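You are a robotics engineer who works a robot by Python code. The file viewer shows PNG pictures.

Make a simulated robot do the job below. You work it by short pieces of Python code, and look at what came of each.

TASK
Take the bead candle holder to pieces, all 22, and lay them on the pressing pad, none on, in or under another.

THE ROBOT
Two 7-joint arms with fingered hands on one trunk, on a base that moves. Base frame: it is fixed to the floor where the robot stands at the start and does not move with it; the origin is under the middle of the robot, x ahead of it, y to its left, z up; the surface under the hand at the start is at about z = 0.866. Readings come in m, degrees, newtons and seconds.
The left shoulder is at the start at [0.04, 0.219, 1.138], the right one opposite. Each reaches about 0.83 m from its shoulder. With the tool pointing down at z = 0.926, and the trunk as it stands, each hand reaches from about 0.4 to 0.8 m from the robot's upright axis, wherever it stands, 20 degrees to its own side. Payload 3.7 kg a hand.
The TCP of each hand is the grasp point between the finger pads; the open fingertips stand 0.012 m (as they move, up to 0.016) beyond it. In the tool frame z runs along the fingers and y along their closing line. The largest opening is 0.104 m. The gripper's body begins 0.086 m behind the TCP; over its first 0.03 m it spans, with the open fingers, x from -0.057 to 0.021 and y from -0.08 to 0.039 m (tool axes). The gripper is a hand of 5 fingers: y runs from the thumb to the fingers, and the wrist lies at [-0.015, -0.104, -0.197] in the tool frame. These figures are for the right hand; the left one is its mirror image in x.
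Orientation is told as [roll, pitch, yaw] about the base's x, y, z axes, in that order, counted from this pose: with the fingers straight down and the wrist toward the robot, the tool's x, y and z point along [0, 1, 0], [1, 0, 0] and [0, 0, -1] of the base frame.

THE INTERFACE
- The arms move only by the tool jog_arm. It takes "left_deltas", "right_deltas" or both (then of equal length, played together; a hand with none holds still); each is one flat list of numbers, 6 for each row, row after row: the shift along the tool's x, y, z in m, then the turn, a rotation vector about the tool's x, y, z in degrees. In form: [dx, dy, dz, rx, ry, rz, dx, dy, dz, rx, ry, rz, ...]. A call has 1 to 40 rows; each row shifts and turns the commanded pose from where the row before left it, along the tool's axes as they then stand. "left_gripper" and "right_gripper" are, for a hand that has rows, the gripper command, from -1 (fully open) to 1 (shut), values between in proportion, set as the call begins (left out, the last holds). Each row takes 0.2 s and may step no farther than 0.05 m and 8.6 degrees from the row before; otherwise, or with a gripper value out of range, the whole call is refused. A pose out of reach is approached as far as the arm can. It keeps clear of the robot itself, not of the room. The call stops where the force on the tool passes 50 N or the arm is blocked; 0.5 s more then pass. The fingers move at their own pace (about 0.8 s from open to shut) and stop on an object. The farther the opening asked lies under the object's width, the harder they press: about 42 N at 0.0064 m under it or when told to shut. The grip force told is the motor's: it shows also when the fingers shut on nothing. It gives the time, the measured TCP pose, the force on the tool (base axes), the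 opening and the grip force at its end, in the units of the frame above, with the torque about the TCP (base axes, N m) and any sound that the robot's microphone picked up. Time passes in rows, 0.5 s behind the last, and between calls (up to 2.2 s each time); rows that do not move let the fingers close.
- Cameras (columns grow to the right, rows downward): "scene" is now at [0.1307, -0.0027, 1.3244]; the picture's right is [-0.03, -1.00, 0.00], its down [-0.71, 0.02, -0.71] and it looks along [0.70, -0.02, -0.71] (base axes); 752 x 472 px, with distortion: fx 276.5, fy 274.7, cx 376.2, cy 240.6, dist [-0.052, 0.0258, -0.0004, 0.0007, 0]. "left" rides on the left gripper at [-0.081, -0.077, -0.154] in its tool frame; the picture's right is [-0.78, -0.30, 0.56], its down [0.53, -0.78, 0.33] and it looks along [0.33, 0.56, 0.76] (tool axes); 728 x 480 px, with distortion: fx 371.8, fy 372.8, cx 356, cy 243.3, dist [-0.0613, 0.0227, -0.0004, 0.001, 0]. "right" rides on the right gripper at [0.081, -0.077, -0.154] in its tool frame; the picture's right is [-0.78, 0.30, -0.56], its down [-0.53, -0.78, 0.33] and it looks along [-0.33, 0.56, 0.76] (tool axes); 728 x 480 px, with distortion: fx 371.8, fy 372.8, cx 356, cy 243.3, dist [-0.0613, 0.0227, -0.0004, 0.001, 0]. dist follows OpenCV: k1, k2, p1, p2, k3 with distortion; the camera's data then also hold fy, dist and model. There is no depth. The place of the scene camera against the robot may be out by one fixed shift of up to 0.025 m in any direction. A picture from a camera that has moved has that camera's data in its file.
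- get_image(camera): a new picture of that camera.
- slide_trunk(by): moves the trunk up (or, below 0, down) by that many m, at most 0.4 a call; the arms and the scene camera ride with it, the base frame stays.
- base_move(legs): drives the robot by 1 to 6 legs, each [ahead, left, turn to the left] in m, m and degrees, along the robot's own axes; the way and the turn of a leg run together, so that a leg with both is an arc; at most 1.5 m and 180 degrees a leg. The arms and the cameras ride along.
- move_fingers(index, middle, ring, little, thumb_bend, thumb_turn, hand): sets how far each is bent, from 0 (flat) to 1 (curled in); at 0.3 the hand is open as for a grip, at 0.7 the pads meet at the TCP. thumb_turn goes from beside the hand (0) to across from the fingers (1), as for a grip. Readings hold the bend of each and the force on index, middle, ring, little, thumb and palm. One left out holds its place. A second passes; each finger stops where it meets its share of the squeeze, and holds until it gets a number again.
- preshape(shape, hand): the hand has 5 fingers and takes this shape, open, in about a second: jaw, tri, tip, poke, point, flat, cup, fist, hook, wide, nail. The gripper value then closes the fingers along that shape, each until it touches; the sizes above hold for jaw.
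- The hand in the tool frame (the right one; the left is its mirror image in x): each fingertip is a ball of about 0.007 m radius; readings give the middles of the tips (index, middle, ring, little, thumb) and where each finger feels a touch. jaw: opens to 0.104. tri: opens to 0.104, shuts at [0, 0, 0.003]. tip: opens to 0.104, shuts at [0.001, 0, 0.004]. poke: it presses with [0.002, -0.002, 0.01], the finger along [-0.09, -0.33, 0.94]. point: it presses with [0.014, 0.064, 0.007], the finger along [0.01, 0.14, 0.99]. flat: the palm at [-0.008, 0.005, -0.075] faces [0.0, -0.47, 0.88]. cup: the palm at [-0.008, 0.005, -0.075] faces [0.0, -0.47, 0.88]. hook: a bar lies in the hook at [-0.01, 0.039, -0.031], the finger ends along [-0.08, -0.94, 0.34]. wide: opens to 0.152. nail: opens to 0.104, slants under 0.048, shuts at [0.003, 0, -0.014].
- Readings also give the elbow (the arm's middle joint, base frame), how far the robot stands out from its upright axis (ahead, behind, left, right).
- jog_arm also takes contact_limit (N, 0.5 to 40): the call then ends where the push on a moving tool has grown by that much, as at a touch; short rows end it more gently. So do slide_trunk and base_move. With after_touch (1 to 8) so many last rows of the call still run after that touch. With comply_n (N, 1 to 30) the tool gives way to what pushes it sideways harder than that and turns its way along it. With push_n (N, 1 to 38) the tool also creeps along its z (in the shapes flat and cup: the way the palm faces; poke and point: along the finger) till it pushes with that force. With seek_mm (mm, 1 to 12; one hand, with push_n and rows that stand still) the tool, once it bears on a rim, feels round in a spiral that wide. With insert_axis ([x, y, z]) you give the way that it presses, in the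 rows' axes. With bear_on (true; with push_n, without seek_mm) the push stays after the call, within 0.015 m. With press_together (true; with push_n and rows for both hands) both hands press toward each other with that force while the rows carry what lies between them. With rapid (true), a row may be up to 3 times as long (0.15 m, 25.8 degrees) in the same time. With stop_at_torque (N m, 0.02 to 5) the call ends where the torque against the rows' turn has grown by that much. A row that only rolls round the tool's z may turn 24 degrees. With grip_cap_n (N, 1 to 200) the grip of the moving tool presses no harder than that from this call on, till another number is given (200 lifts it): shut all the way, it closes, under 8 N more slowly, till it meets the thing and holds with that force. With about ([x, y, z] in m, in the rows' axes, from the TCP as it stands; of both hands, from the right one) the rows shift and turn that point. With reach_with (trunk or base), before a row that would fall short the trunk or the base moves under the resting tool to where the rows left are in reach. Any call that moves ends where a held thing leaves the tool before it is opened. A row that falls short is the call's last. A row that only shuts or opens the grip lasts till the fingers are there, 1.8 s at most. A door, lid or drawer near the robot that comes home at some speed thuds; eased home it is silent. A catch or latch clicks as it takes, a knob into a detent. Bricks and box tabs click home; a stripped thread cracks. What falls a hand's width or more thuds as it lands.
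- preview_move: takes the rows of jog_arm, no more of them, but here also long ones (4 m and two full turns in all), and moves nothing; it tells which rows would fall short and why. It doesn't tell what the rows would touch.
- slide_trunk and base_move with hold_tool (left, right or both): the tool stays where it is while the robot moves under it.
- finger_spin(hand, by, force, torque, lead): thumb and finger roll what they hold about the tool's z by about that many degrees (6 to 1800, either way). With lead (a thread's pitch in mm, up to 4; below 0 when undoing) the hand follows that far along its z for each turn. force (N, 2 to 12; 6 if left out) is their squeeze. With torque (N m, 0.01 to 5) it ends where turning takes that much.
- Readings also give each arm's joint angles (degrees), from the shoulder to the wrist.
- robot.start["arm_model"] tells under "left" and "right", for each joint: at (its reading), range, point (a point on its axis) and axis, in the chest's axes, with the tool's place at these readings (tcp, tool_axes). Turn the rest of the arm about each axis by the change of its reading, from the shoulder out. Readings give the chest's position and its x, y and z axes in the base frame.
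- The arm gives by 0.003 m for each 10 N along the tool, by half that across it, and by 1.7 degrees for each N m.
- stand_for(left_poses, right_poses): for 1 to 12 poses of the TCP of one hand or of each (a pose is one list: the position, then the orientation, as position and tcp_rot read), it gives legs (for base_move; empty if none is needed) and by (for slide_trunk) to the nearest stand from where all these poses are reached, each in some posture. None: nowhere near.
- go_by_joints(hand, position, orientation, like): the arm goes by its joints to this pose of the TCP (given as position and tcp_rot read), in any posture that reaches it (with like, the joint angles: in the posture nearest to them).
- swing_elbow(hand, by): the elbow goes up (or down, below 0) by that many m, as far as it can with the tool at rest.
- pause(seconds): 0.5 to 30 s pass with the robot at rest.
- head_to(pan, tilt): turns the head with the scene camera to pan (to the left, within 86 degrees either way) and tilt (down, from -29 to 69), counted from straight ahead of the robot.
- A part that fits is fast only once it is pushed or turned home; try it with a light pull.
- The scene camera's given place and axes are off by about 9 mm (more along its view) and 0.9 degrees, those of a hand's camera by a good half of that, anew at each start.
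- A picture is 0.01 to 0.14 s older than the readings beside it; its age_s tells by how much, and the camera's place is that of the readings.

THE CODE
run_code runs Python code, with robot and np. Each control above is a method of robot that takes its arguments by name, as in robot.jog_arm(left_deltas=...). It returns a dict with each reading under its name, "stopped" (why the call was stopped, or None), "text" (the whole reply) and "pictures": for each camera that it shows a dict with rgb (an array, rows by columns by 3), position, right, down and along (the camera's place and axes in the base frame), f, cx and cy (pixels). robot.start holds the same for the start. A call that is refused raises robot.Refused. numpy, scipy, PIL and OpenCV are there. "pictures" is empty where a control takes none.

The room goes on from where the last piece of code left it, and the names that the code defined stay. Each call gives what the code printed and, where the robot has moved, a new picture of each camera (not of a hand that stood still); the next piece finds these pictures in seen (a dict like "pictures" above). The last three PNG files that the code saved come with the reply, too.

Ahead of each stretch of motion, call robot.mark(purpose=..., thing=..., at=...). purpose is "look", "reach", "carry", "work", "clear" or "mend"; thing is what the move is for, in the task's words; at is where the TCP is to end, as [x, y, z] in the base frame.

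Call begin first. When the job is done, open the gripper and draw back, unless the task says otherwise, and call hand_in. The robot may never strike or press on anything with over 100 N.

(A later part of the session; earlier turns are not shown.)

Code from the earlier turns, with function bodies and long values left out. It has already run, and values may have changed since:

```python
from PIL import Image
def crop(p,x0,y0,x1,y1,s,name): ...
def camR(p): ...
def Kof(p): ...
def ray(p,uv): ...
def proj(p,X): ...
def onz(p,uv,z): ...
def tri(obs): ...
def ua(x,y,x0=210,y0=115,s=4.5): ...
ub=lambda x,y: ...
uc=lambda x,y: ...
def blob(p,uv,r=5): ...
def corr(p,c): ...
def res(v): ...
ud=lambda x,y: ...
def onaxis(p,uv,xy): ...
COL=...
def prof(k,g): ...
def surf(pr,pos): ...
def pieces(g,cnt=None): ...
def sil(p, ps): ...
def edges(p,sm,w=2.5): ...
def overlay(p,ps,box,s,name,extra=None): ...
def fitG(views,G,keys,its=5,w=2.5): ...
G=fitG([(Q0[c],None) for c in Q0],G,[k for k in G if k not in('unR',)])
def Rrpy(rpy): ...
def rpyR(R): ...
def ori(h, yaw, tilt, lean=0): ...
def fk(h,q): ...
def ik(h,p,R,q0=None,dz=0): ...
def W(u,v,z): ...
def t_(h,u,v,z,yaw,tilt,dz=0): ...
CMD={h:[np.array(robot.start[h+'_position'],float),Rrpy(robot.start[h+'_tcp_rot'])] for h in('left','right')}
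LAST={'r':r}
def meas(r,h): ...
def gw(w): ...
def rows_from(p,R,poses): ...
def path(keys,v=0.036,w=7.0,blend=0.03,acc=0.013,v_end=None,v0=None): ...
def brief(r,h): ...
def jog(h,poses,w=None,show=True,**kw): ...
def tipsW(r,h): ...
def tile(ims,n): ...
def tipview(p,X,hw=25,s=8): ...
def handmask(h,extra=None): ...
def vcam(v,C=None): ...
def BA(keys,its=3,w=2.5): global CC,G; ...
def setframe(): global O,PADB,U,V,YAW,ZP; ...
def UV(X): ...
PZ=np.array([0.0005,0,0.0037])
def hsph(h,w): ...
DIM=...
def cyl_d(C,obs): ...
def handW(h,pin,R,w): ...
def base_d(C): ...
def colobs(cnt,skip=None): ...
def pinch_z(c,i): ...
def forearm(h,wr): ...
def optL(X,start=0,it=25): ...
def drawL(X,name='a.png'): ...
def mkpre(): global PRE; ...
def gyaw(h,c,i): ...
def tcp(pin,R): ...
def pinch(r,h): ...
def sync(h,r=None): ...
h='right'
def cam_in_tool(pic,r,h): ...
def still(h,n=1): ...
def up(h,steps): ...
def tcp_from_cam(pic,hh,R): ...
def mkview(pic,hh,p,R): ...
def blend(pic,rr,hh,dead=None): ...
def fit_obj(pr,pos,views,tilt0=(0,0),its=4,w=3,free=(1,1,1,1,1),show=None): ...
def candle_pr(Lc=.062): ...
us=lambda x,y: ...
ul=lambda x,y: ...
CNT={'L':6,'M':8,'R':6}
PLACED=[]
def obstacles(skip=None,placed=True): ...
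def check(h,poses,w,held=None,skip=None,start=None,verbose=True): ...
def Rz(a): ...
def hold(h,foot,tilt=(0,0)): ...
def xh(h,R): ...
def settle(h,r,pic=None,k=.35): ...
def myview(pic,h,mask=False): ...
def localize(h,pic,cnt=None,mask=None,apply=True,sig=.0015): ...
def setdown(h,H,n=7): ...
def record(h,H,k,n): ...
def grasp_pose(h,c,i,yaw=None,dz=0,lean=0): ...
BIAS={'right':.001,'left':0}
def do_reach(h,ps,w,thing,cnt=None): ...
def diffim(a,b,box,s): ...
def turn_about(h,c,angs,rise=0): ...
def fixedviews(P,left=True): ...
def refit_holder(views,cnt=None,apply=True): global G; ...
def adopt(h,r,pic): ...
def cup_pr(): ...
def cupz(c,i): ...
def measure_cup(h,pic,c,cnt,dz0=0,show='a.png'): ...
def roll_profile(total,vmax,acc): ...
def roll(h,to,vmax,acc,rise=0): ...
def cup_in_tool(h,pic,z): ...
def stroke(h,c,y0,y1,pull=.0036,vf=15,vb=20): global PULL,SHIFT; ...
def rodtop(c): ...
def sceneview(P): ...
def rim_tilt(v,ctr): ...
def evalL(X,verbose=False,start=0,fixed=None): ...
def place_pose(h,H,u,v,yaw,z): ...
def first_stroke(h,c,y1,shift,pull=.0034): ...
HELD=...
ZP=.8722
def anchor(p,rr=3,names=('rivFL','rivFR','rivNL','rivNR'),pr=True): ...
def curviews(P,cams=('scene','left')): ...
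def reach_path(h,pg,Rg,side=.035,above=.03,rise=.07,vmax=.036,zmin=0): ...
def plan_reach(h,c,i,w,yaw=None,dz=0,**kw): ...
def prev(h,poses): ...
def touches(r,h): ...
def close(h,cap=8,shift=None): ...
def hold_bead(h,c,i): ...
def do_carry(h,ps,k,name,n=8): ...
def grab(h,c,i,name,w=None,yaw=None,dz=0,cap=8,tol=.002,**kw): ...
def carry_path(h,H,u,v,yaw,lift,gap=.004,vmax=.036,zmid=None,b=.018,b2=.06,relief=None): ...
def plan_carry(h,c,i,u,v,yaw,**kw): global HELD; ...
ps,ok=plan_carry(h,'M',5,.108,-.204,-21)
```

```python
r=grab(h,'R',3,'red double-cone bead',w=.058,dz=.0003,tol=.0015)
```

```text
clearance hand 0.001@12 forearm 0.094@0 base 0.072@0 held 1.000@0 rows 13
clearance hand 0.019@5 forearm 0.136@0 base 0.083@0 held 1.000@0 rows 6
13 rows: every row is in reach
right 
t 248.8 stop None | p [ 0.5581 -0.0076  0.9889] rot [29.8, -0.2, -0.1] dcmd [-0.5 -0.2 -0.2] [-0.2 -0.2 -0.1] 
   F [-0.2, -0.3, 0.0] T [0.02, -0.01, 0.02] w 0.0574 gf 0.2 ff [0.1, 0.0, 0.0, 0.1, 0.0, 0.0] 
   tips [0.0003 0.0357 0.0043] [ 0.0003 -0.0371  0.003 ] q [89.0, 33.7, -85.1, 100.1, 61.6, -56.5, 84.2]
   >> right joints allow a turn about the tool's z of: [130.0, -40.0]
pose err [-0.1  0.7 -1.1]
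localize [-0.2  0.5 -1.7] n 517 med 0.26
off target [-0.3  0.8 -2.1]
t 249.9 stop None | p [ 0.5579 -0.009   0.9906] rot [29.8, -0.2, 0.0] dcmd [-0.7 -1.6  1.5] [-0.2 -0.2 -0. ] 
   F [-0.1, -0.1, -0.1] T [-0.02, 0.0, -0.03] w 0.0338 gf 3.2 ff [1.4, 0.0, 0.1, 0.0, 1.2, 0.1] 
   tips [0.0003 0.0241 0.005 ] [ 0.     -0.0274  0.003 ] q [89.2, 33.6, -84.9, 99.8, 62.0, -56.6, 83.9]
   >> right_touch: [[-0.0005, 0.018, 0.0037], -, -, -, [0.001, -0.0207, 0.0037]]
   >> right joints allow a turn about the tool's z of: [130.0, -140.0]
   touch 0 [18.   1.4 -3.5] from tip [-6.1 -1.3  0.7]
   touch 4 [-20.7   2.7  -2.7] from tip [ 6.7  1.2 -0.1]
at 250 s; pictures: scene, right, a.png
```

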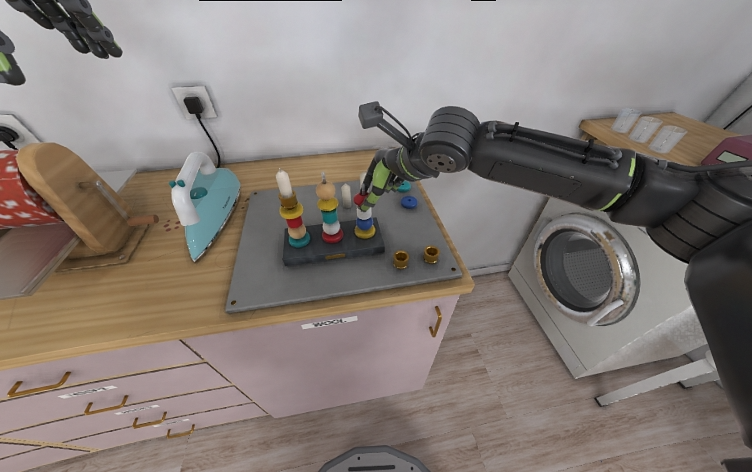

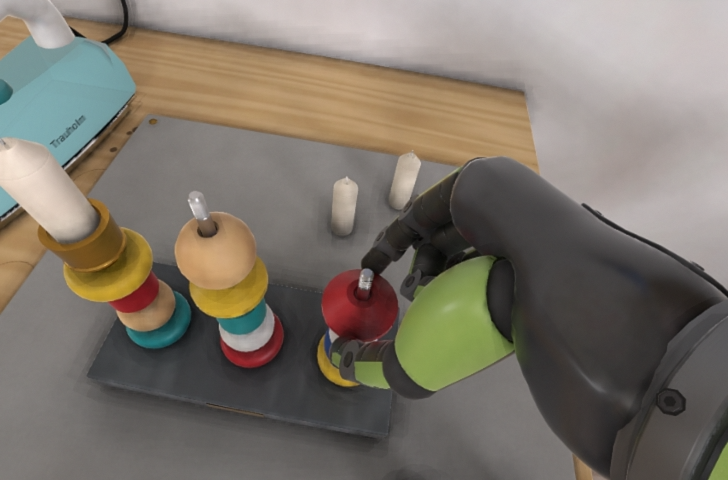

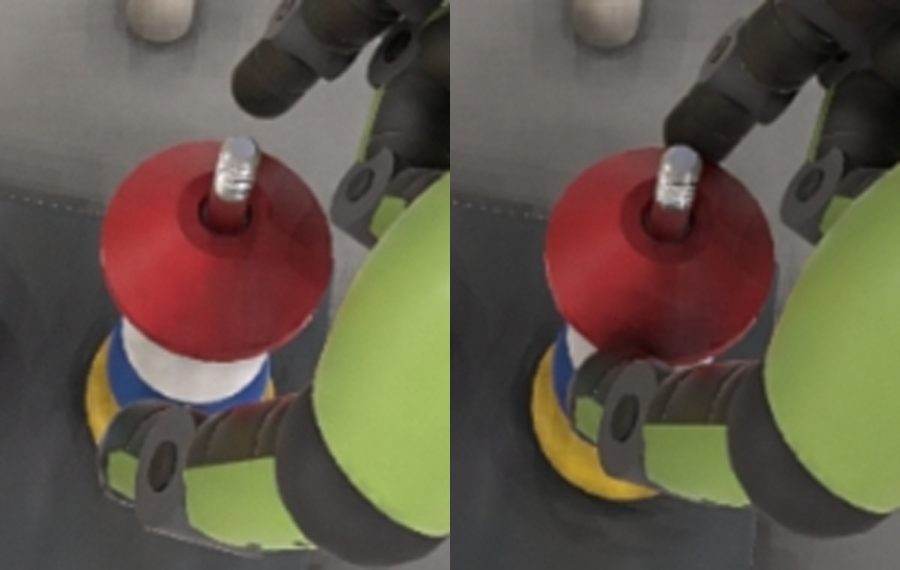

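```python
ps,ok=plan_carry(h,'R',3,.16,-.148,-14); print(ok)
if ok: r=do_carry(h,ps,'bic','red double-cone bead')
```

```text
relief [0. 0.] first row off the axis: foot over rod top by 0.026 (row before: 0.009)
clearance hand 0.011@0 forearm 0.173@0 base 0.084@0 held 1.000@0 rows 5
clearance hand 0.014@10 forearm 0.096@10 base 0.071@10 held 0.020@9 rows 11
16 rows: every row is in reach
right 
True
t 253.5 stop None | p [ 0.7282 -0.0609  0.8949] rot [29.6, -0.5, -13.9] dcmd [ 0.2 -0.2  2.6] [-0.51 -0.39  0.1 ] 
   F [-0.2, 0.1, 0.4] T [0.01, -0.01, 0.04] w 0.0328 gf 7.5 ff [6.8, 0.0, 0.0, 0.0, 6.7, 0.1] 
   tips [0.0003 0.0231 0.0045] [ 0.     -0.0266  0.0023] q [80.8, 17.2, -86.1, 51.9, 65.4, -41.3, 66.7]
   >> right_touch: [[0.0, 0.0177, 0.0044], -, -, -, [0.0008, -0.0213, 0.0024]]
   >> right joints allow a turn about the tool's z of: [40.0, -20.0]
pose err [ 0.2 -0.2  2.6]
setdown: stopped in row 7  foot [ 0.7285 -0.0588  0.8713] F [-0.3, 0.8, 2.2] w 0.0322 []
at 255 s; pictures: scene, right
```

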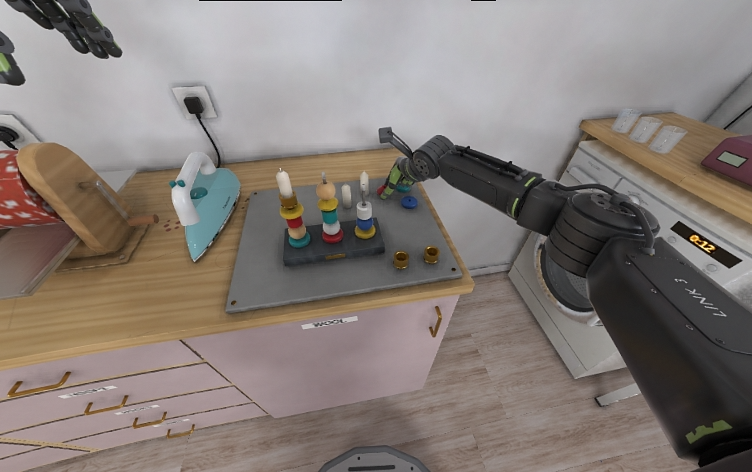

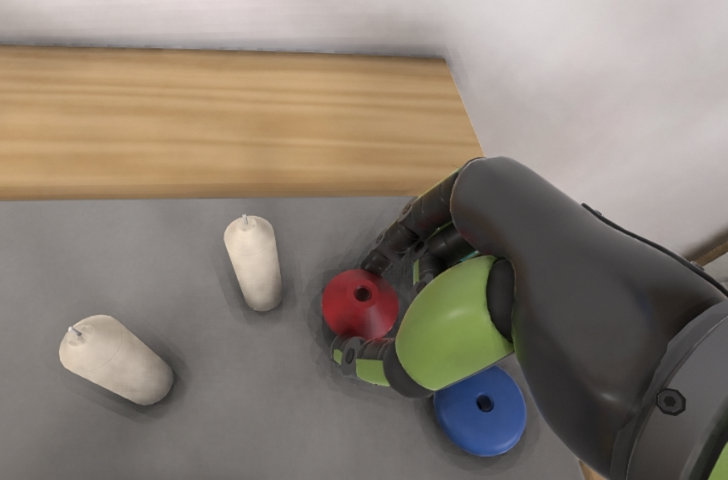

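```python
r=grab(h,'R',2,'white cylinder bead',w=.052,dz=-.001,rise=.085,above=.035)
```

```text
clearance hand 0.001@0 forearm 0.091@0 base 0.057@12 held 1.000@0 rows 13
clearance hand 0.019@5 forearm 0.121@0 base 0.079@3 held 1.000@0 rows 6
13 rows: every row is in reach
right 
t 259.1 stop None | p [ 0.5603 -0.0064  0.964 ] rot [30.3, 0.1, -0.3] dcmd [1.7 1.  1.4] [ 0.3  0.1 -0.3] 
   F [0.5, -0.2, -0.4] T [0.03, -0.01, 0.01] w 0.0529 gf 0.0 ff [0.0, 0.1, 0.1, 0.0, 0.1, 0.0] 
   tips [-0.0006  0.033   0.0037] [-0.0007 -0.0351  0.0028] q [85.4, 33.5, -84.7, 99.7, 58.6, -55.3, 84.7]
   >> right joints allow a turn about the tool's z of: [130.0, -30.0]
pose err [2.  1.4 0.9]
localize [0.9 0.2 0. ] n 511 med 0.51
off target [1.6 0.7 0.4]
t 260.6 stop None | p [ 0.5608 -0.0069  0.9639] rot [30.2, 0.1, -0.3] dcmd [ 0.7 -0.2  0.9] [ 0.2  0.1 -0.3] 
   F [-0.2, -0.2, -0.4] T [-0.02, 0.01, 0.02] w 0.0251 gf 8.2 ff [6.6, 0.0, 0.0, 0.1, 6.4, 0.1] 
   tips [0.     0.0157 0.0043] [-0.0005 -0.0221  0.0034] q [85.4, 33.6, -84.7, 99.7, 58.6, -55.3, 84.7]
   >> right_touch: [[0.0005, 0.0129, 0.0042], -, -, -, [0.0005, -0.0181, 0.0025]]
   >> right joints allow a turn about the tool's z of: [130.0, -30.0]
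   touch 0 [12.9  2.5 -3.4] from tip [-2.8  0.4  0.3]
   touch 4 [-18.1   1.7  -1.9] from tip [4.  0.4 1.3]
at 261 s; pictures: scene, right, a.png
```

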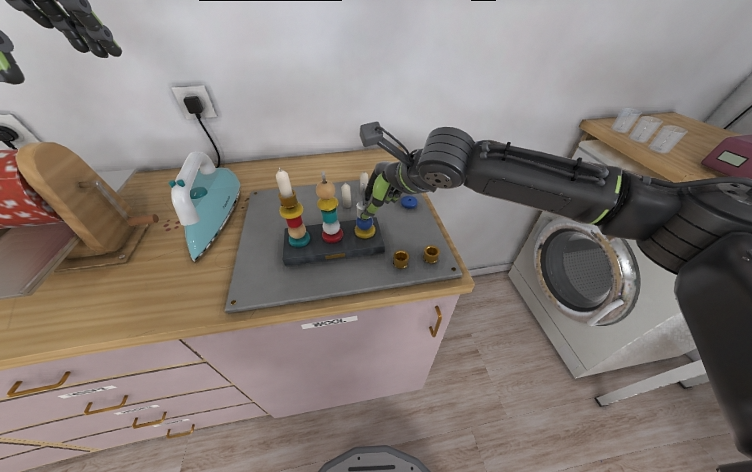

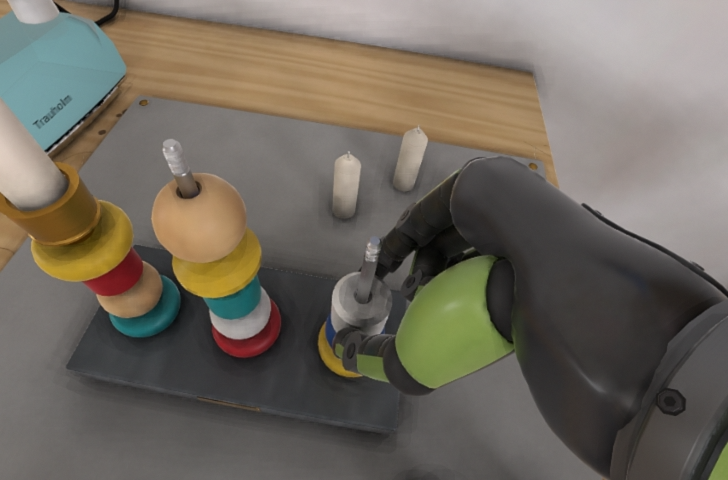

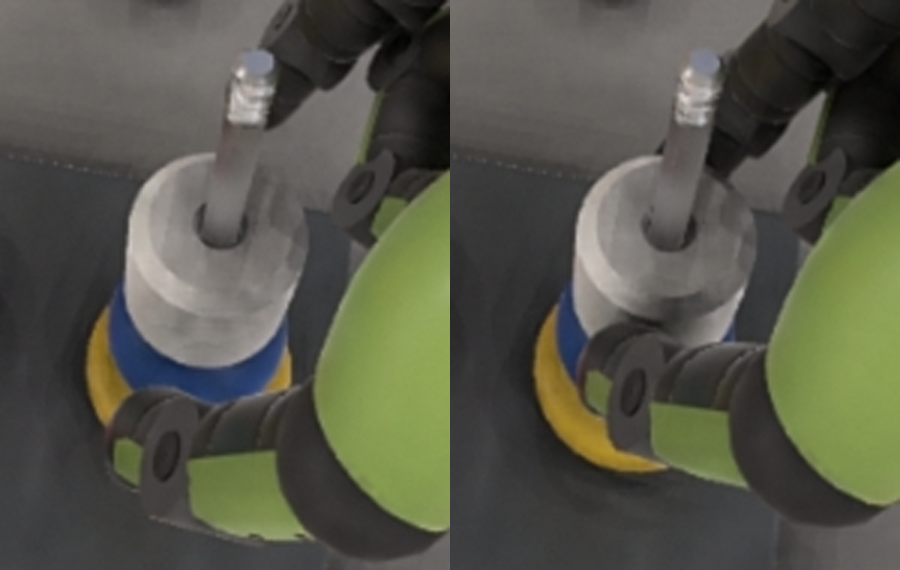

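```python
ps,ok=plan_carry(h,'R',2,.04,-.213,-12); print(ok)
if ok: r=do_carry(h,ps,'cyl','white cylinder bead')
```

```text
relief [0. 0.] first row off the axis: foot over rod top by 0.025 (row before: 0.014)
clearance hand 0.008@0 forearm 0.153@0 base 0.058@0 held 1.000@0 rows 6
clearance hand 0.021@9 forearm 0.127@9 base 0.093@9 held 0.023@0 rows 10
16 rows: every row is in reach
right 
True
t 264.4 stop None | p [ 0.6176 -0.1438  0.8961] rot [30.0, 0.1, -12.1] dcmd [-2.8 -1.8  0.6] [ 0.02  0.1  -0.1 ] 
   F [0.3, 0.3, -0.2] T [0.02, -0.01, 0.01] w 0.0255 gf 7.7 ff [7.6, 0.0, 0.0, 0.1, 7.6, 0.1] 
   tips [0.     0.0157 0.0043] [-0.0005 -0.0221  0.0034] q [77.7, 44.6, -85.6, 90.9, 55.9, -45.1, 79.9]
   >> right_touch: [[0.0002, 0.0111, 0.0024], -, -, -, [0.001, -0.0173, 0.0027]]
   >> right joints allow a turn about the tool's z of: [110.0, -20.0]
pose err [-2.8 -1.8  0.6]
setdown: stopped in row 6  foot [ 0.6184 -0.1418  0.872 ] F [0.2, -1.2, 1.3] w 0.0255 []
at 266 s; pictures: scene, right
```

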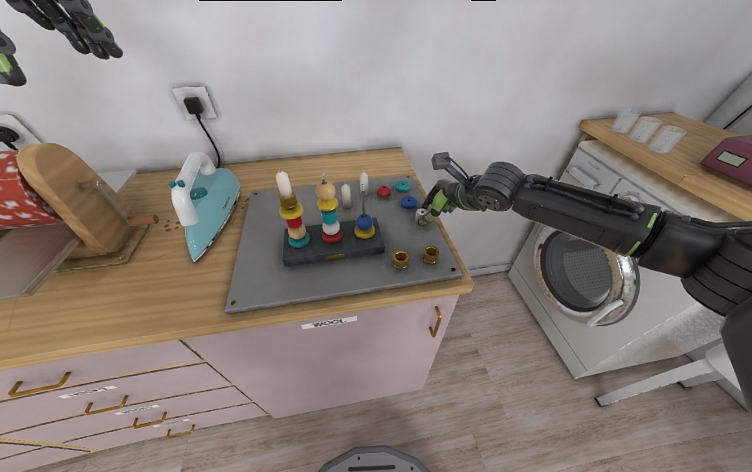

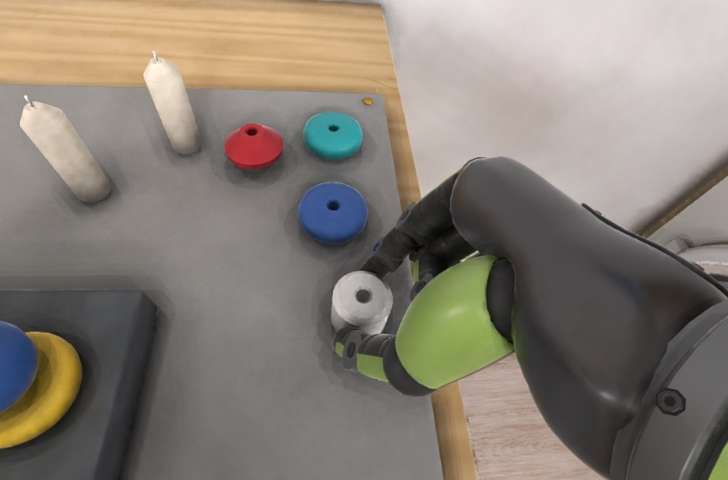

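```python
r=grab(h,'R',1,'blue ball bead',w=.051,rise=.065,above=.025,tol=.0017)
```

```text
clearance hand -0.001@10 forearm 0.125@10 base 0.024@10 held 1.000@0 rows 11
clearance hand 0.021@3 forearm 0.149@3 base 0.046@3 held 1.000@0 rows 4
11 rows: every row is in reach
right 
PLAN NOT OK
at 266 s; pictures: scene
```

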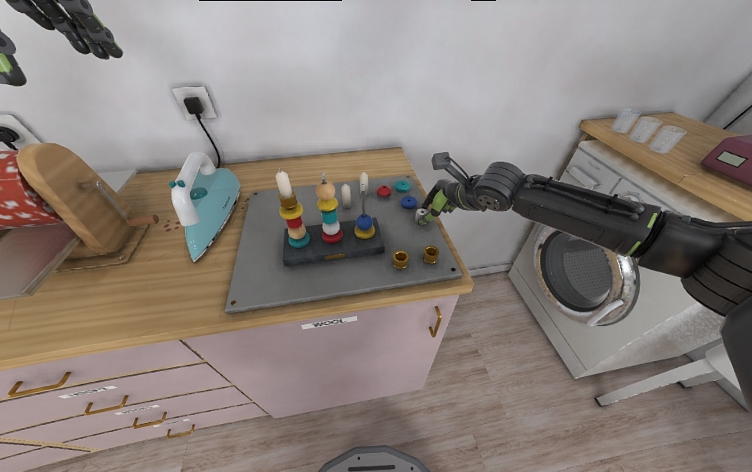

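```python
def slices(k,x,y,z):
    r_,H=DIM[k]
    if k=='ball': return [(x,y,.018,z+.012,z+.0225),(x,y,.0165,z+.007,z+.0275),(x,y,.0135,z+.003,z+.0315),(x,y,.0095,z,z+.0345)]
    if k=='bic': return [(x,y,.0202,z+.008,z+.0175),(x,y,.016,z+.004,z+.0215),(x,y,.0115,z,z+.0255)]
    return [(x,y,r_,z,z+H)]
def colobs(cnt,skip=None):
    o=[]
    for p in pieces(G,cnt):
        if p[0]==skip: continue
        o+=slices(p[2],G[p[0]+'x'],G[p[0]+'y'],p[4]-(.016 if p[2]=='candle' else 0))
    return o+[(G[c+'x'],G[c+'y'],.004,G['zb'],rodtop(c)) for c in COL if c!=skip]
def obstacles(skip=None,placed=True):
    o=colobs(CNT,skip)
    if placed:
        for p in PLACED: o+=slices(p['k'],p['xy'][0],p['xy'][1],ZP)
    return np.array(o)
r=grab(h,'R',1,'blue ball bead',w=.051,rise=.065,above=.025,tol=.0017)
```

```text
clearance hand 0.004@0 forearm 0.125@10 base 0.024@10 held 1.000@0 rows 11
clearance hand 0.025@3 forearm 0.149@3 base 0.046@3 held 1.000@0 rows 4
11 rows: every row is in reach
right 
t 269.4 stop None | p [ 0.5576 -0.0056  0.9288] rot [29.9, 0.0, -0.2] dcmd [-1.   1.8 -0.8] [-0.1  0.  -0.2] 
   F [0.2, -0.5, 0.5] T [-0.02, -0.01, -0.03] w 0.0514 gf 0.1 ff [0.0, 0.0, 0.0, 0.1, 0.1, 0.1] 
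   tips [0.0002 0.0323 0.0049] [-0.0003 -0.0345  0.0029] q [80.8, 33.3, -84.8, 99.6, 53.5, -53.7, 85.6]
   >> right joints allow a turn about the tool's z of: [130.0, -30.0]
pose err [-0.9  2.5 -0.7]
localize [-0.   0.5 -1.9] n 470 med 0.27
off target [-0.3  1.4 -2.1]
t 270.4 stop None | p [ 0.5593 -0.0079  0.932 ] rot [29.9, -0.1, -0.2] dcmd [ 0.7 -0.5  2.4] [-0.1 -0.1 -0.2] 
   F [0.7, -0.2, 0.6] T [0.0, -0.01, -0.01] w 0.0316 gf 2.5 ff [1.4, 0.0, 0.1, 0.1, 1.2, 0.0] 
   tips [-0.0001  0.0219  0.0046] [-0.0011 -0.0251  0.0029] q [81.0, 33.6, -84.7, 99.8, 53.8, -53.8, 85.4]
   >> right_touch: [[-0.0007, 0.0155, 0.0037], -, -, -, [0.0002, -0.0198, 0.0043]]
   >> right joints allow a turn about the tool's z of: [130.0, -30.0]
   touch 0 [15.5  1.2 -3.6] from tip [-6.4 -1.   0.5]
   touch 4 [-19.8   2.3  -3.6] from tip [ 5.3  1.8 -0.6]
at 270 s; pictures: scene, right, a.png
```

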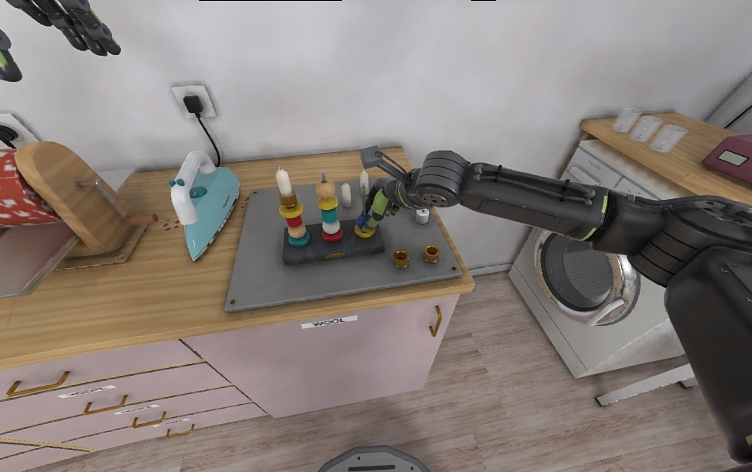

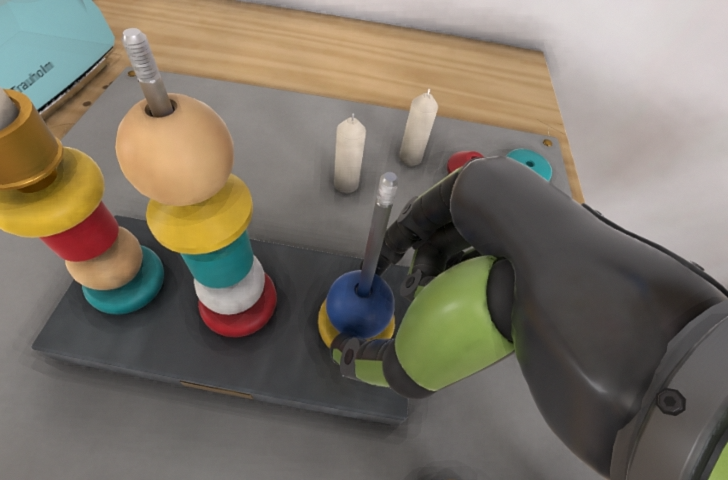

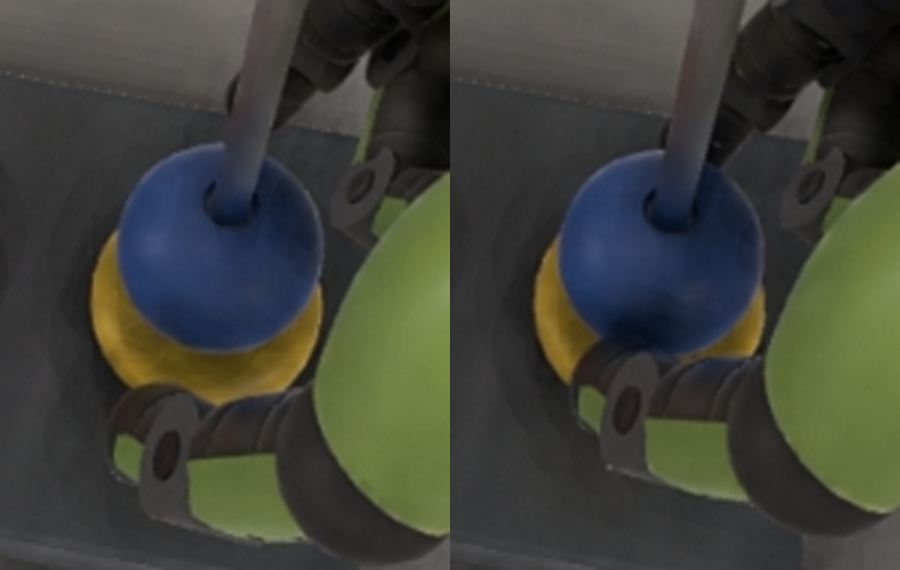

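```python
pic_on=robot.get_image(camera=h)['pictures'][h]
ps,ok=plan_carry(h,'R',1,.079,-.137,0); print(ok)
def ball_check(h,pa,pb):
    box=(315,255,405,350) if h=='right' else (307,255,397,350)
    def gm(p): return dict(p,rgb=(255*(p['rgb']/255.)**.6).astype(np.uint8))
    Image.fromarray(tile([overlay(gm(pa),None,box,7,None),overlay(gm(pb),None,box,7,None)],2)).save('a.png')
if ok:
    robot.mark(purpose='carry',thing='blue ball bead',at=list(ps[-1][0]-[0,0,.004]))
    r=jog(h,ps); pic=robot.get_image(camera=h)['pictures'][h]; settle(h,r,pic); ball_check(h,pic_on,pic)
```

```text
relief [0. 0.] first row off the axis: foot over rod top by 0.025 (row before: 0.014)
clearance hand 0.011@0 forearm 0.126@0 base 0.025@0 held 1.000@0 rows 7
clearance hand 0.018@8 forearm 0.099@8 base 0.022@8 held 0.023@0 rows 9
16 rows: every row is in reach
right 
True
t 274.1 stop None | p [ 0.6467 -0.0619  0.8972] rot [29.9, -0.1, -0.2] dcmd [-0.1 -0.4  0.5] [-0.1 -0.1 -0.2] 
   F [1.1, 0.0, -0.1] T [-0.02, 0.02, 0.0] w 0.0294 gf 8.2 ff [6.6, 0.0, 0.1, 0.1, 6.7, 0.0] 
   tips [0.0006 0.0192 0.0039] [-0.0002 -0.0241  0.0025] q [77.5, 30.9, -82.9, 76.0, 67.4, -42.8, 60.4]
   >> right_touch: [[0.0007, 0.0162, 0.004], -, -, -, [-0.0008, -0.0186, 0.0034]]
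   >> right joints allow a turn about the tool's z of: [90.0, -70.0]
pose err [-0.3  0.1  0.5]
at 274 s; pictures: scene, right, a.png
```

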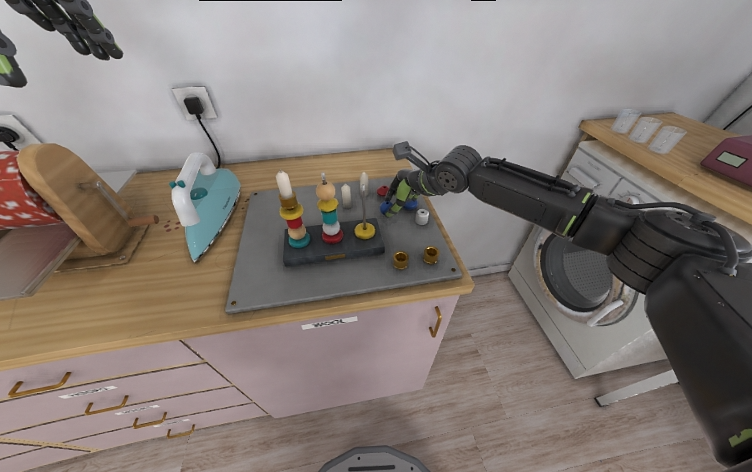

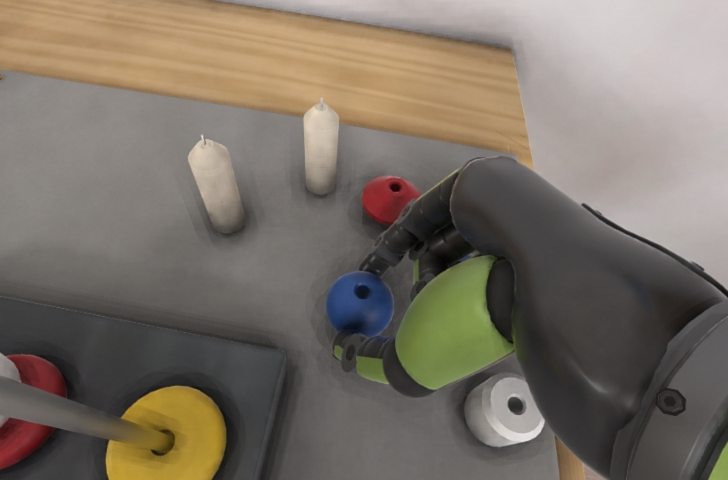

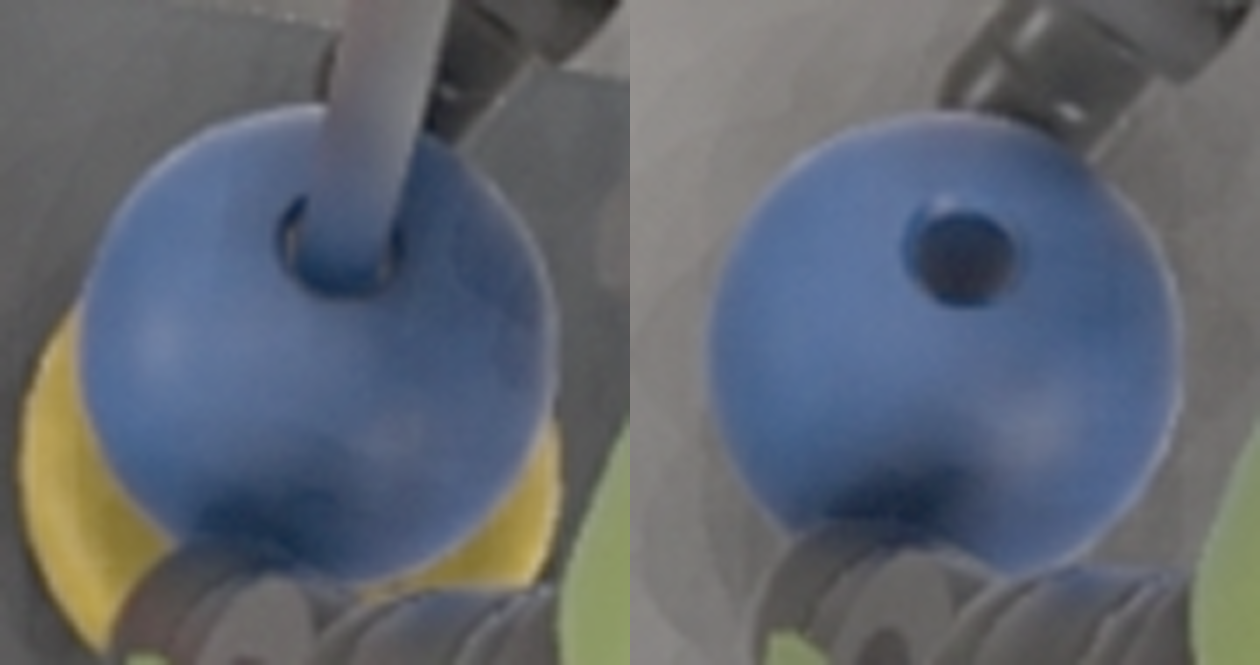

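```python
r=setdown(h,HELD,8); record(h,HELD,'ball','blue ball bead')
pa=robot.get_image(camera=h)['pictures'][h]
if r['stopped']:
    robot.mark(purpose='clear',thing='blue ball bead',at=list(CMD[h][0]))
    r=jog(h,still(h,1),w=.058)
    pb=robot.get_image(camera=h)['pictures'][h]; ball_check(h,pa,pb)
```

```text
setdown: stopped in row 5  foot [ 0.6465 -0.0606  0.8726] F [-0.6, -0.1, 1.2] w 0.0294 []
t 277.1 stop None | p [ 0.6466 -0.063   0.8928] rot [29.9, 0.0, -0.2] dcmd [ 0.1 -0.2 -0.3] [0. 0. 0.] 
   F [-0.5, -0.6, -0.4] T [0.01, -0.01, -0.02] w 0.0592 gf 0.1 ff [0.0, 0.1, 0.1, 0.0, 0.0, 0.1] 
   tips [0.0003 0.0369 0.0037] [-0.0008 -0.0371  0.0033] q [77.0, 30.8, -82.9, 75.6, 67.2, -42.4, 60.2]
   >> right joints allow a turn about the tool's z of: [90.0, -20.0]
at 277 s; pictures: scene, right, a.png
```

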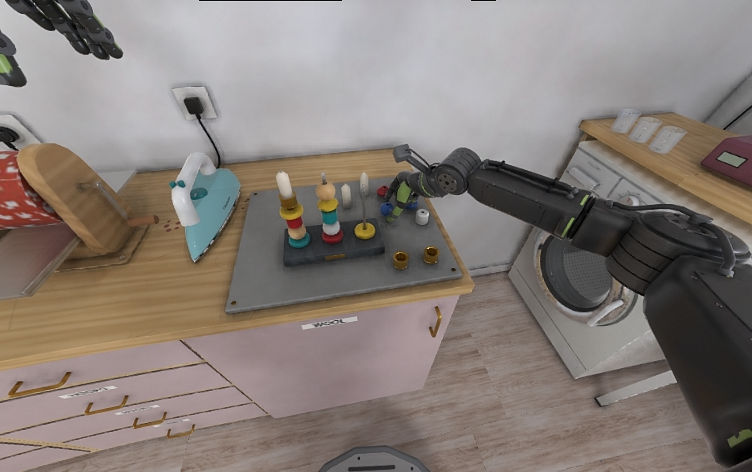

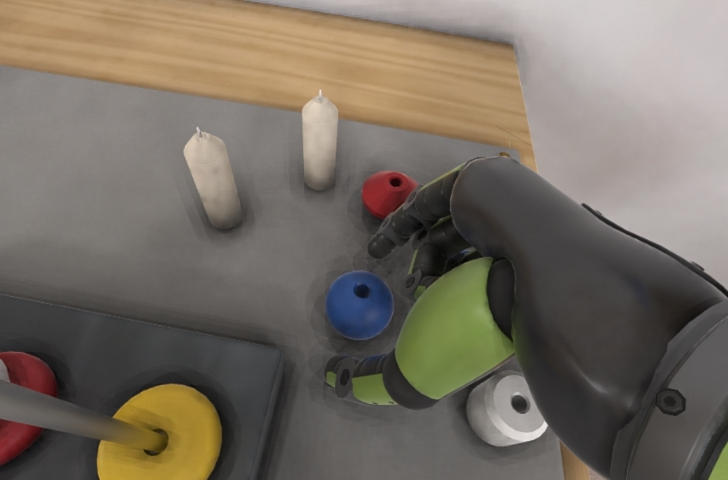

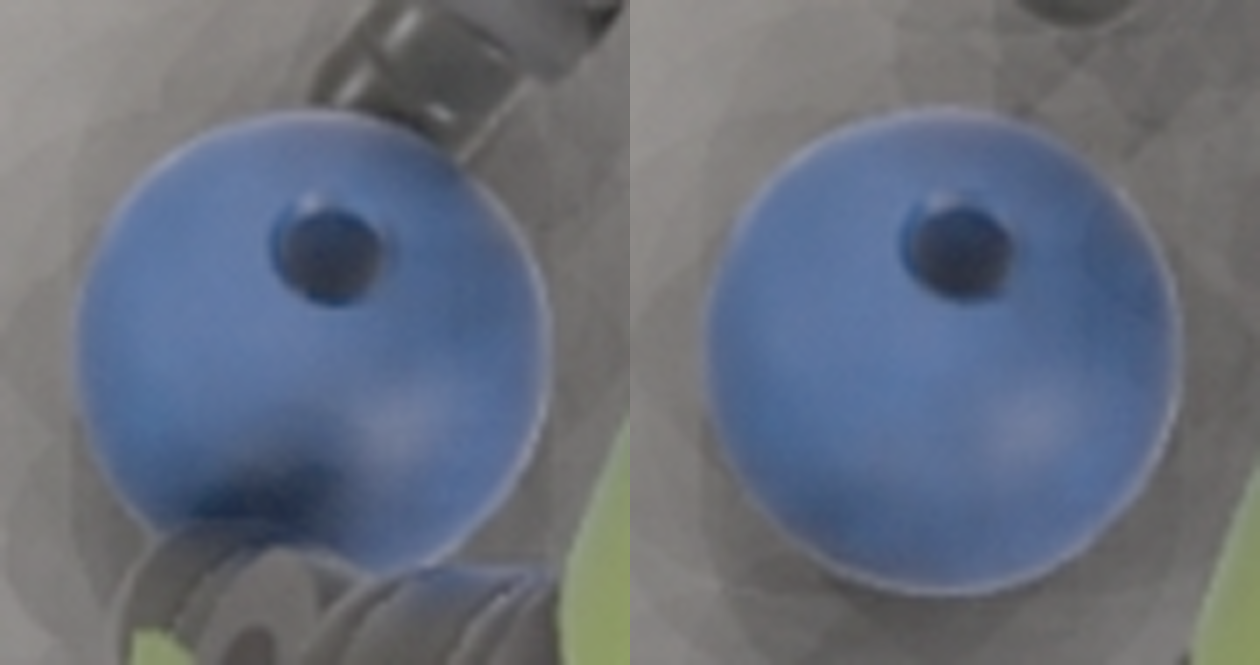

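```python
def reach_path(h,pg,Rg,side=.035,above=.03,rise=.07,vmax=.036,zmin=0,wait=True,b=None):
    p0,R_=CMD[h]; pre=pg-xh(h,Rg)*side+[0,0,above]
    z1=max(p0[2]+rise,(p0[2]+pre[2])/2+.02,zmin)
    return (still(h,1) if wait else [])+path([CMD[h],(np.r_[p0[:2],z1],R_),(pre,Rg),(pg,Rg)],blend=[b or min(.08,(z1-p0[2])*.55),.025],v=vmax,acc=.011,v0=.005,w=8)
r=grab(h,'R',0,'yellow disc bead',w=.059,rise=.065,above=.038,side=.03,wait=False,vmax=.028,dz=.0005,b=.025)
```

```text
clearance hand 0.005@0 forearm 0.097@0 base 0.002@9 held 1.000@0 rows 10
clearance hand 0.027@2 forearm 0.137@2 base 0.035@2 held 1.000@0 rows 3
10 rows: every row is in reach
right 
t 279.5 stop None | p [ 0.558  -0.0061  0.9078] rot [30.0, 0.3, 0.2] dcmd [-0.6  1.3  0.2] [-0.   0.3  0.2] 
   F [-1.0, -0.9, 1.6] T [0.04, 0.01, 0.01] w 0.0592 gf 0.0 ff [0.9, 0.0, 0.0, 0.1, 1.1, 0.0] 
   tips [0.0003 0.0369 0.0037] [-0.0006 -0.0381  0.0024] q [76.8, 33.1, -83.6, 98.5, 51.1, -52.4, 84.3]
   >> right_touch: [[-0.0048, 0.0395, 0.0115], -, -, -, [-0.0061, -0.0418, 0.0109]]
   >> right joints allow a turn about the tool's z of: [130.0, -30.0]
pose err [0.5 0.7 0. ]
localize [-0.4 -0.2 -0.3] n 430 med 0.48
off target [-0.2  0.1 -0.3]
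t 280.2 stop None | p [ 0.5583 -0.006   0.9079] rot [30.0, 0.2, 0.2] dcmd [-0.1  1.3  0.6] [-0.   0.2  0.2] 
   F [1.1, 0.6, 1.0] T [-0.01, -0.02, 0.0] w 0.0485 gf 0.0 ff [2.0, 0.0, 0.1, 0.1, 0.6, 0.0] 
   tips [-0.0006  0.0308  0.0037] [-0.0003 -0.0328  0.0035] q [76.8, 33.2, -83.6, 98.6, 51.0, -52.3, 84.3]
   >> right_touch: [[-0.0052, 0.0332, 0.0112], -, -, -, [-0.0058, -0.0349, 0.0112]]
   >> right joints allow a turn about the tool's z of: [130.0, -30.0]
   touch 0 [ 33.2   1.1 -12.3] from tip [ 2.4 -0.2 -8.8]
   touch 4 [-34.9   0.6 -12.6] from tip [-2.1 -0.9 -9.4]
at 280 s; pictures: scene, right, a.png
```

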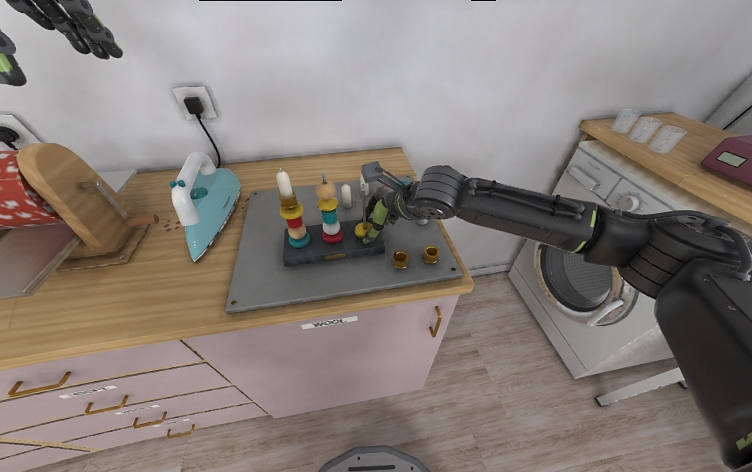

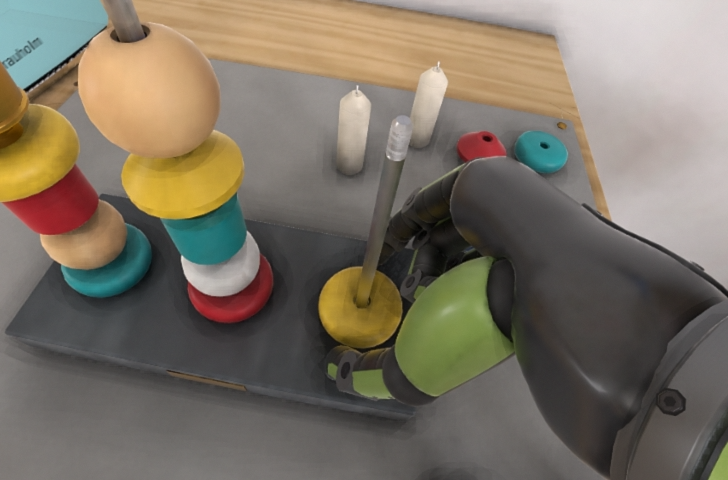

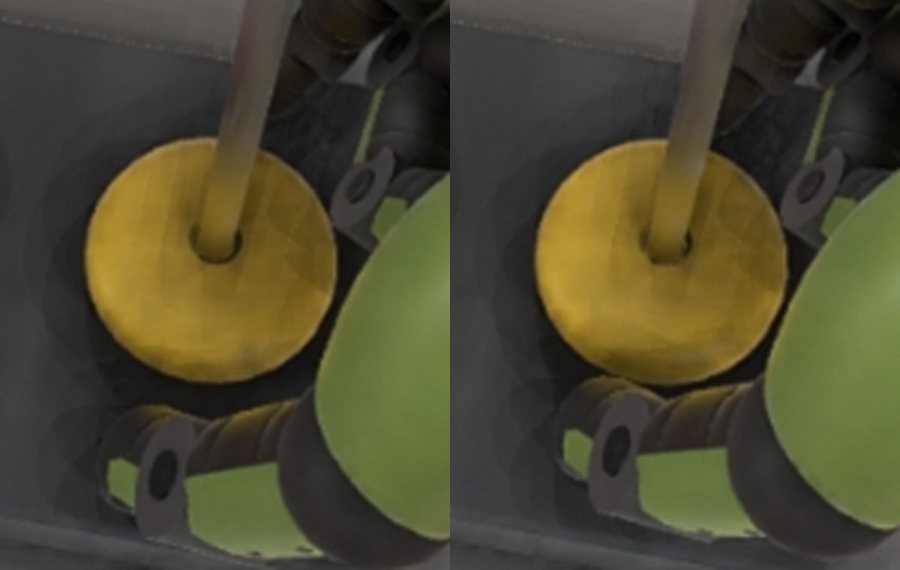

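```python
r=close(h,8,np.array([0,0,.001]))
```

```text
t 281.3 stop None | p [ 0.5581 -0.0062  0.9078] rot [30.0, 0.4, 0.2] dcmd [-0.3  1.1 -0.5] [-0.   0.4  0.2] 
   F [0.1, -0.6, 0.0] T [-0.01, -0.01, 0.02] w 0.0384 gf 3.6 ff [4.2, 0.0, 0.0, 0.0, 3.7, 0.1] 
   tips [-0.0008  0.0251  0.004 ] [ 0.0016 -0.0281  0.003 ] q [76.9, 33.2, -83.6, 98.5, 51.2, -52.5, 84.2]
   >> right_touch: [[-0.0006, 0.0208, 0.0033], -, -, -, [-0.0006, -0.0224, 0.0031]]
   >> right joints allow a turn about the tool's z of: [130.0, -30.0]
   touch 0 [20.8  1.1 -3.2] from tip [-4.3 -0.2  0.7]
   touch 4 [-22.4   1.   -3. ] from tip [ 5.7 -1.9 -1.2]
at 281 s; pictures: scene, right
```

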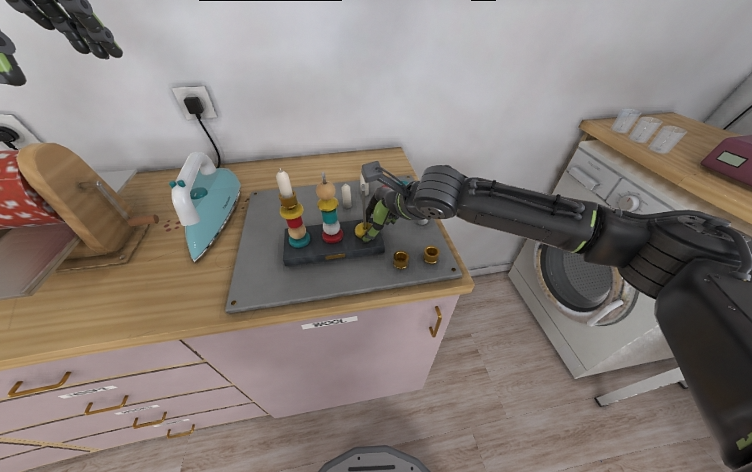

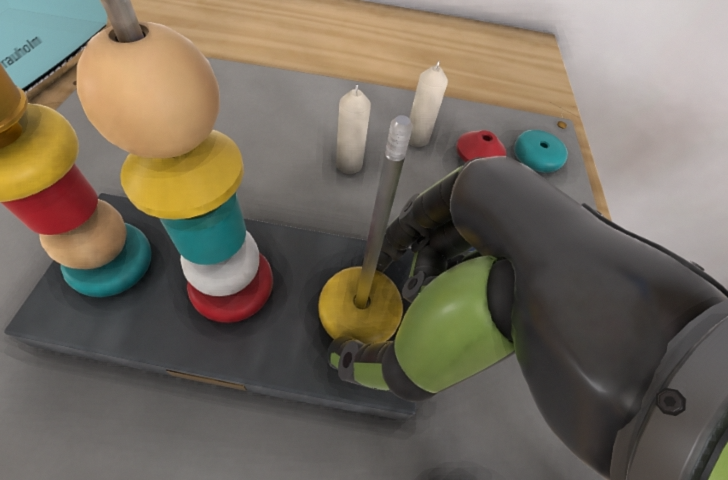

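```python
CMD[h][0][2]-=.0005
for p in PLACED: print(p['n'],UV(p['xy']))
ps,ok=plan_carry(h,'R',0,-.008,-.158,-8); print(ok)
if ok: r=do_carry(h,ps,'disc','yellow disc bead')
```

```text
R candle [ 0.1314 -0.0446]
M candle [ 0.1702 -0.0967]
R cup [-0.0888 -0.1283]
M cup [-0.085  -0.1945]
teal disc bead [ 0.1807 -0.2065]
blue disc bead [ 0.109  -0.2031]
red double-cone bead [ 0.1599 -0.1483]
white cylinder bead [ 0.0389 -0.2146]
blue ball bead [ 0.0785 -0.1382]
relief [0. 0.] first row off the axis: foot over rod top by 0.026 (row before: 0.001)
clearance hand 0.011@0 forearm 0.108@0 base 0.003@0 held 1.000@0 rows 7
clearance hand 0.012@8 forearm 0.118@8 base 0.037@7 held 0.021@0 rows 9
16 rows: every row is in reach
right 
True
t 283.1 stop stopped in row 7 (right hand): the held thing left the tool; the commanded pose is now the measured one | p [ 0.5601 -0.0071  1.0015] rot [30.0, 0.3, 0.1] dcmd [0. 0. 0.] [0. 0. 0.] 
   F [-0.4, -1.1, -0.7] T [0.03, -0.03, 0.04] w 0.0208 gf 0.0 ff [0.0, 0.1, 0.1, 0.0, 0.1, 0.2] 
   tips [-0.0003  0.0165  0.0036] [ 0.     -0.0212  0.0035] q [85.9, 33.2, -79.3, 99.5, 61.8, -60.2, 81.1]
   >> right joints allow a turn about the tool's z of: [130.0, -140.0]
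   >> stopped in row 7 (right hand): the held thing left the tool; the commanded pose is now the measured one
NOT setting down
at 283 s; pictures: scene, right
```

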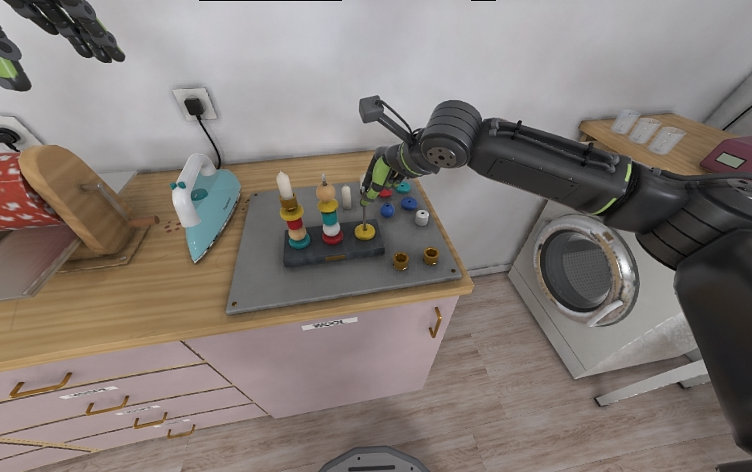

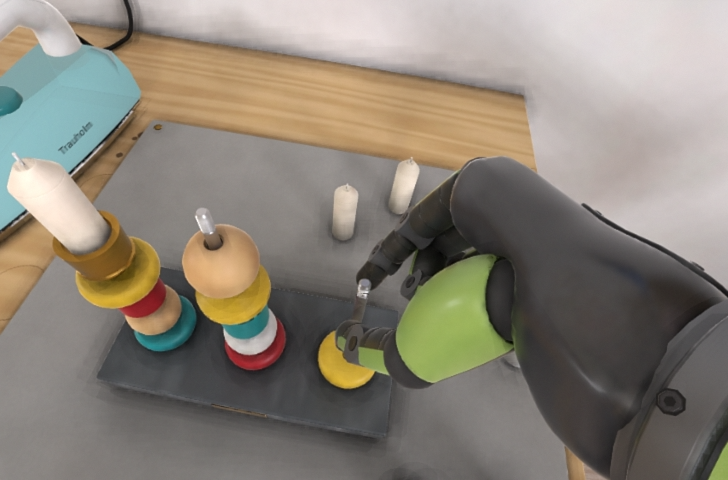

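```python
print(r['text'])
CNT['R']=1
PL={c:robot.get_image(camera=c)['pictures'][c] for c in('right','scene','left')}
vs=curviews(PL); refit_holder(vs,cnt={'L':6,'M':5,'R':1},apply=False)
adopt(h,r,PL['right']); localize(h,PL['right'])
print('pinch rel rod',CMD[h][0]+CMD[h][1]@PZ-[G['Rx'],G['Ry'],0], rpyR(CMD[h][1]))
_=overlay(myview(PL['right'],h),pieces(G,CNT),(280,250,440,410),6,'a.png',[[G['Rx'],G['Ry'],rodtop('R')]])
```

```text
clock: 283.1
left_position: [0.4535, 0.2832, 1.2495]
left_tcp_rot: [-0.1, 0.0, 0.1]
left_force: [-0.8, -1.1, 0.1]
left_torque: [0.01, 0.03, 0.02]
left_width: 0.1036
left_gripper_force: 0.1
left_shape: jaw
left_bend: [0.3, 0.3, 0.3, 0.3, 0.3, 0.97]
left_finger forces: [0.0, 0.0, 0.1, 0.1, 0.0, 0.0]
left_fingertips: [[-0.0063, 0.0577, 0.0032], [0.0103, 0.0587, 0.0039], [0.0278, 0.0609, -0.0002], [0.0429, 0.0564, -0.019], [0.0, -0.0591, 0.0016]]
left_joint angles: [108.7, 49.4, -51.4, 94.8, 79.2, -114.9, 39.1]
left_elbow: [0.2434, 0.4491, 1.2199]
right_position: [0.5601, -0.0071, 1.0015]
right_tcp_rot: [30.0, 0.3, 0.1]
right_force: [-0.4, -1.1, -0.7]
right_torque: [0.03, -0.03, 0.04]
right_width: 0.0208
right_gripper_force: 0.0
right_shape: tip
right_bend: [0.61, 0.93, 0.95, 0.97, 0.6, 1.0]
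right_finger forces: [0.0, 0.1, 0.1, 0.0, 0.1, 0.2]
right_fingertips: [[-0.0003, 0.0165, 0.0036], [-0.0087, -0.004, -0.0483], [-0.0247, -0.0076, -0.0561], [-0.0358, -0.009, -0.0621], [0.0, -0.0212, 0.0035]]
right_joint angles: [85.9, 33.2, -79.3, 99.5, 61.8, -60.2, 81.1]
right_elbow: [0.319, -0.3768, 1.1245]
right joints allow a turn about the tool's z of: [130.0, -140.0]
trunk travel left (down, up): [-0.372, 0.099]
robot x, y, heading: [-0.0012, -0.0022, -0.2]
stands out: [0.602, 0.359, 0.529, 0.444]
chest position: [0.003, 0.0003, 1.1373]
chest axes: [[1.0, 0.0, -0.0027], [0.0, 1.0, -0.0005], [0.0027, 0.0005, 1.0]]
head pan, tilt: [-2.0, 45.0]
stopped in row 7 (right hand): the held thing left the tool; the commanded pose is now the measured one
anchor 4 [-0.1  0.3 -0.3] [0.02 0.05 0.03] res [-0.1  0.1  0.5 -0.2 -0.   0.  -0.2  0. ]
anchor 3 [-0.4  0.8  0.2] [-0.07  0.08  0.03] res [ 0.1  0.4  0.1 -0.2 -0.2 -0.1]
holder moved mm,mm,deg [ 0.25  0.06 -0.  ]
localize [-1.3 -0.1 -0.7] n 501 med 0.24
pinch rel rod [-0.0007  0.      0.9972] [30.0057  0.247   0.0595]
at 284 s; pictures: a.png
```

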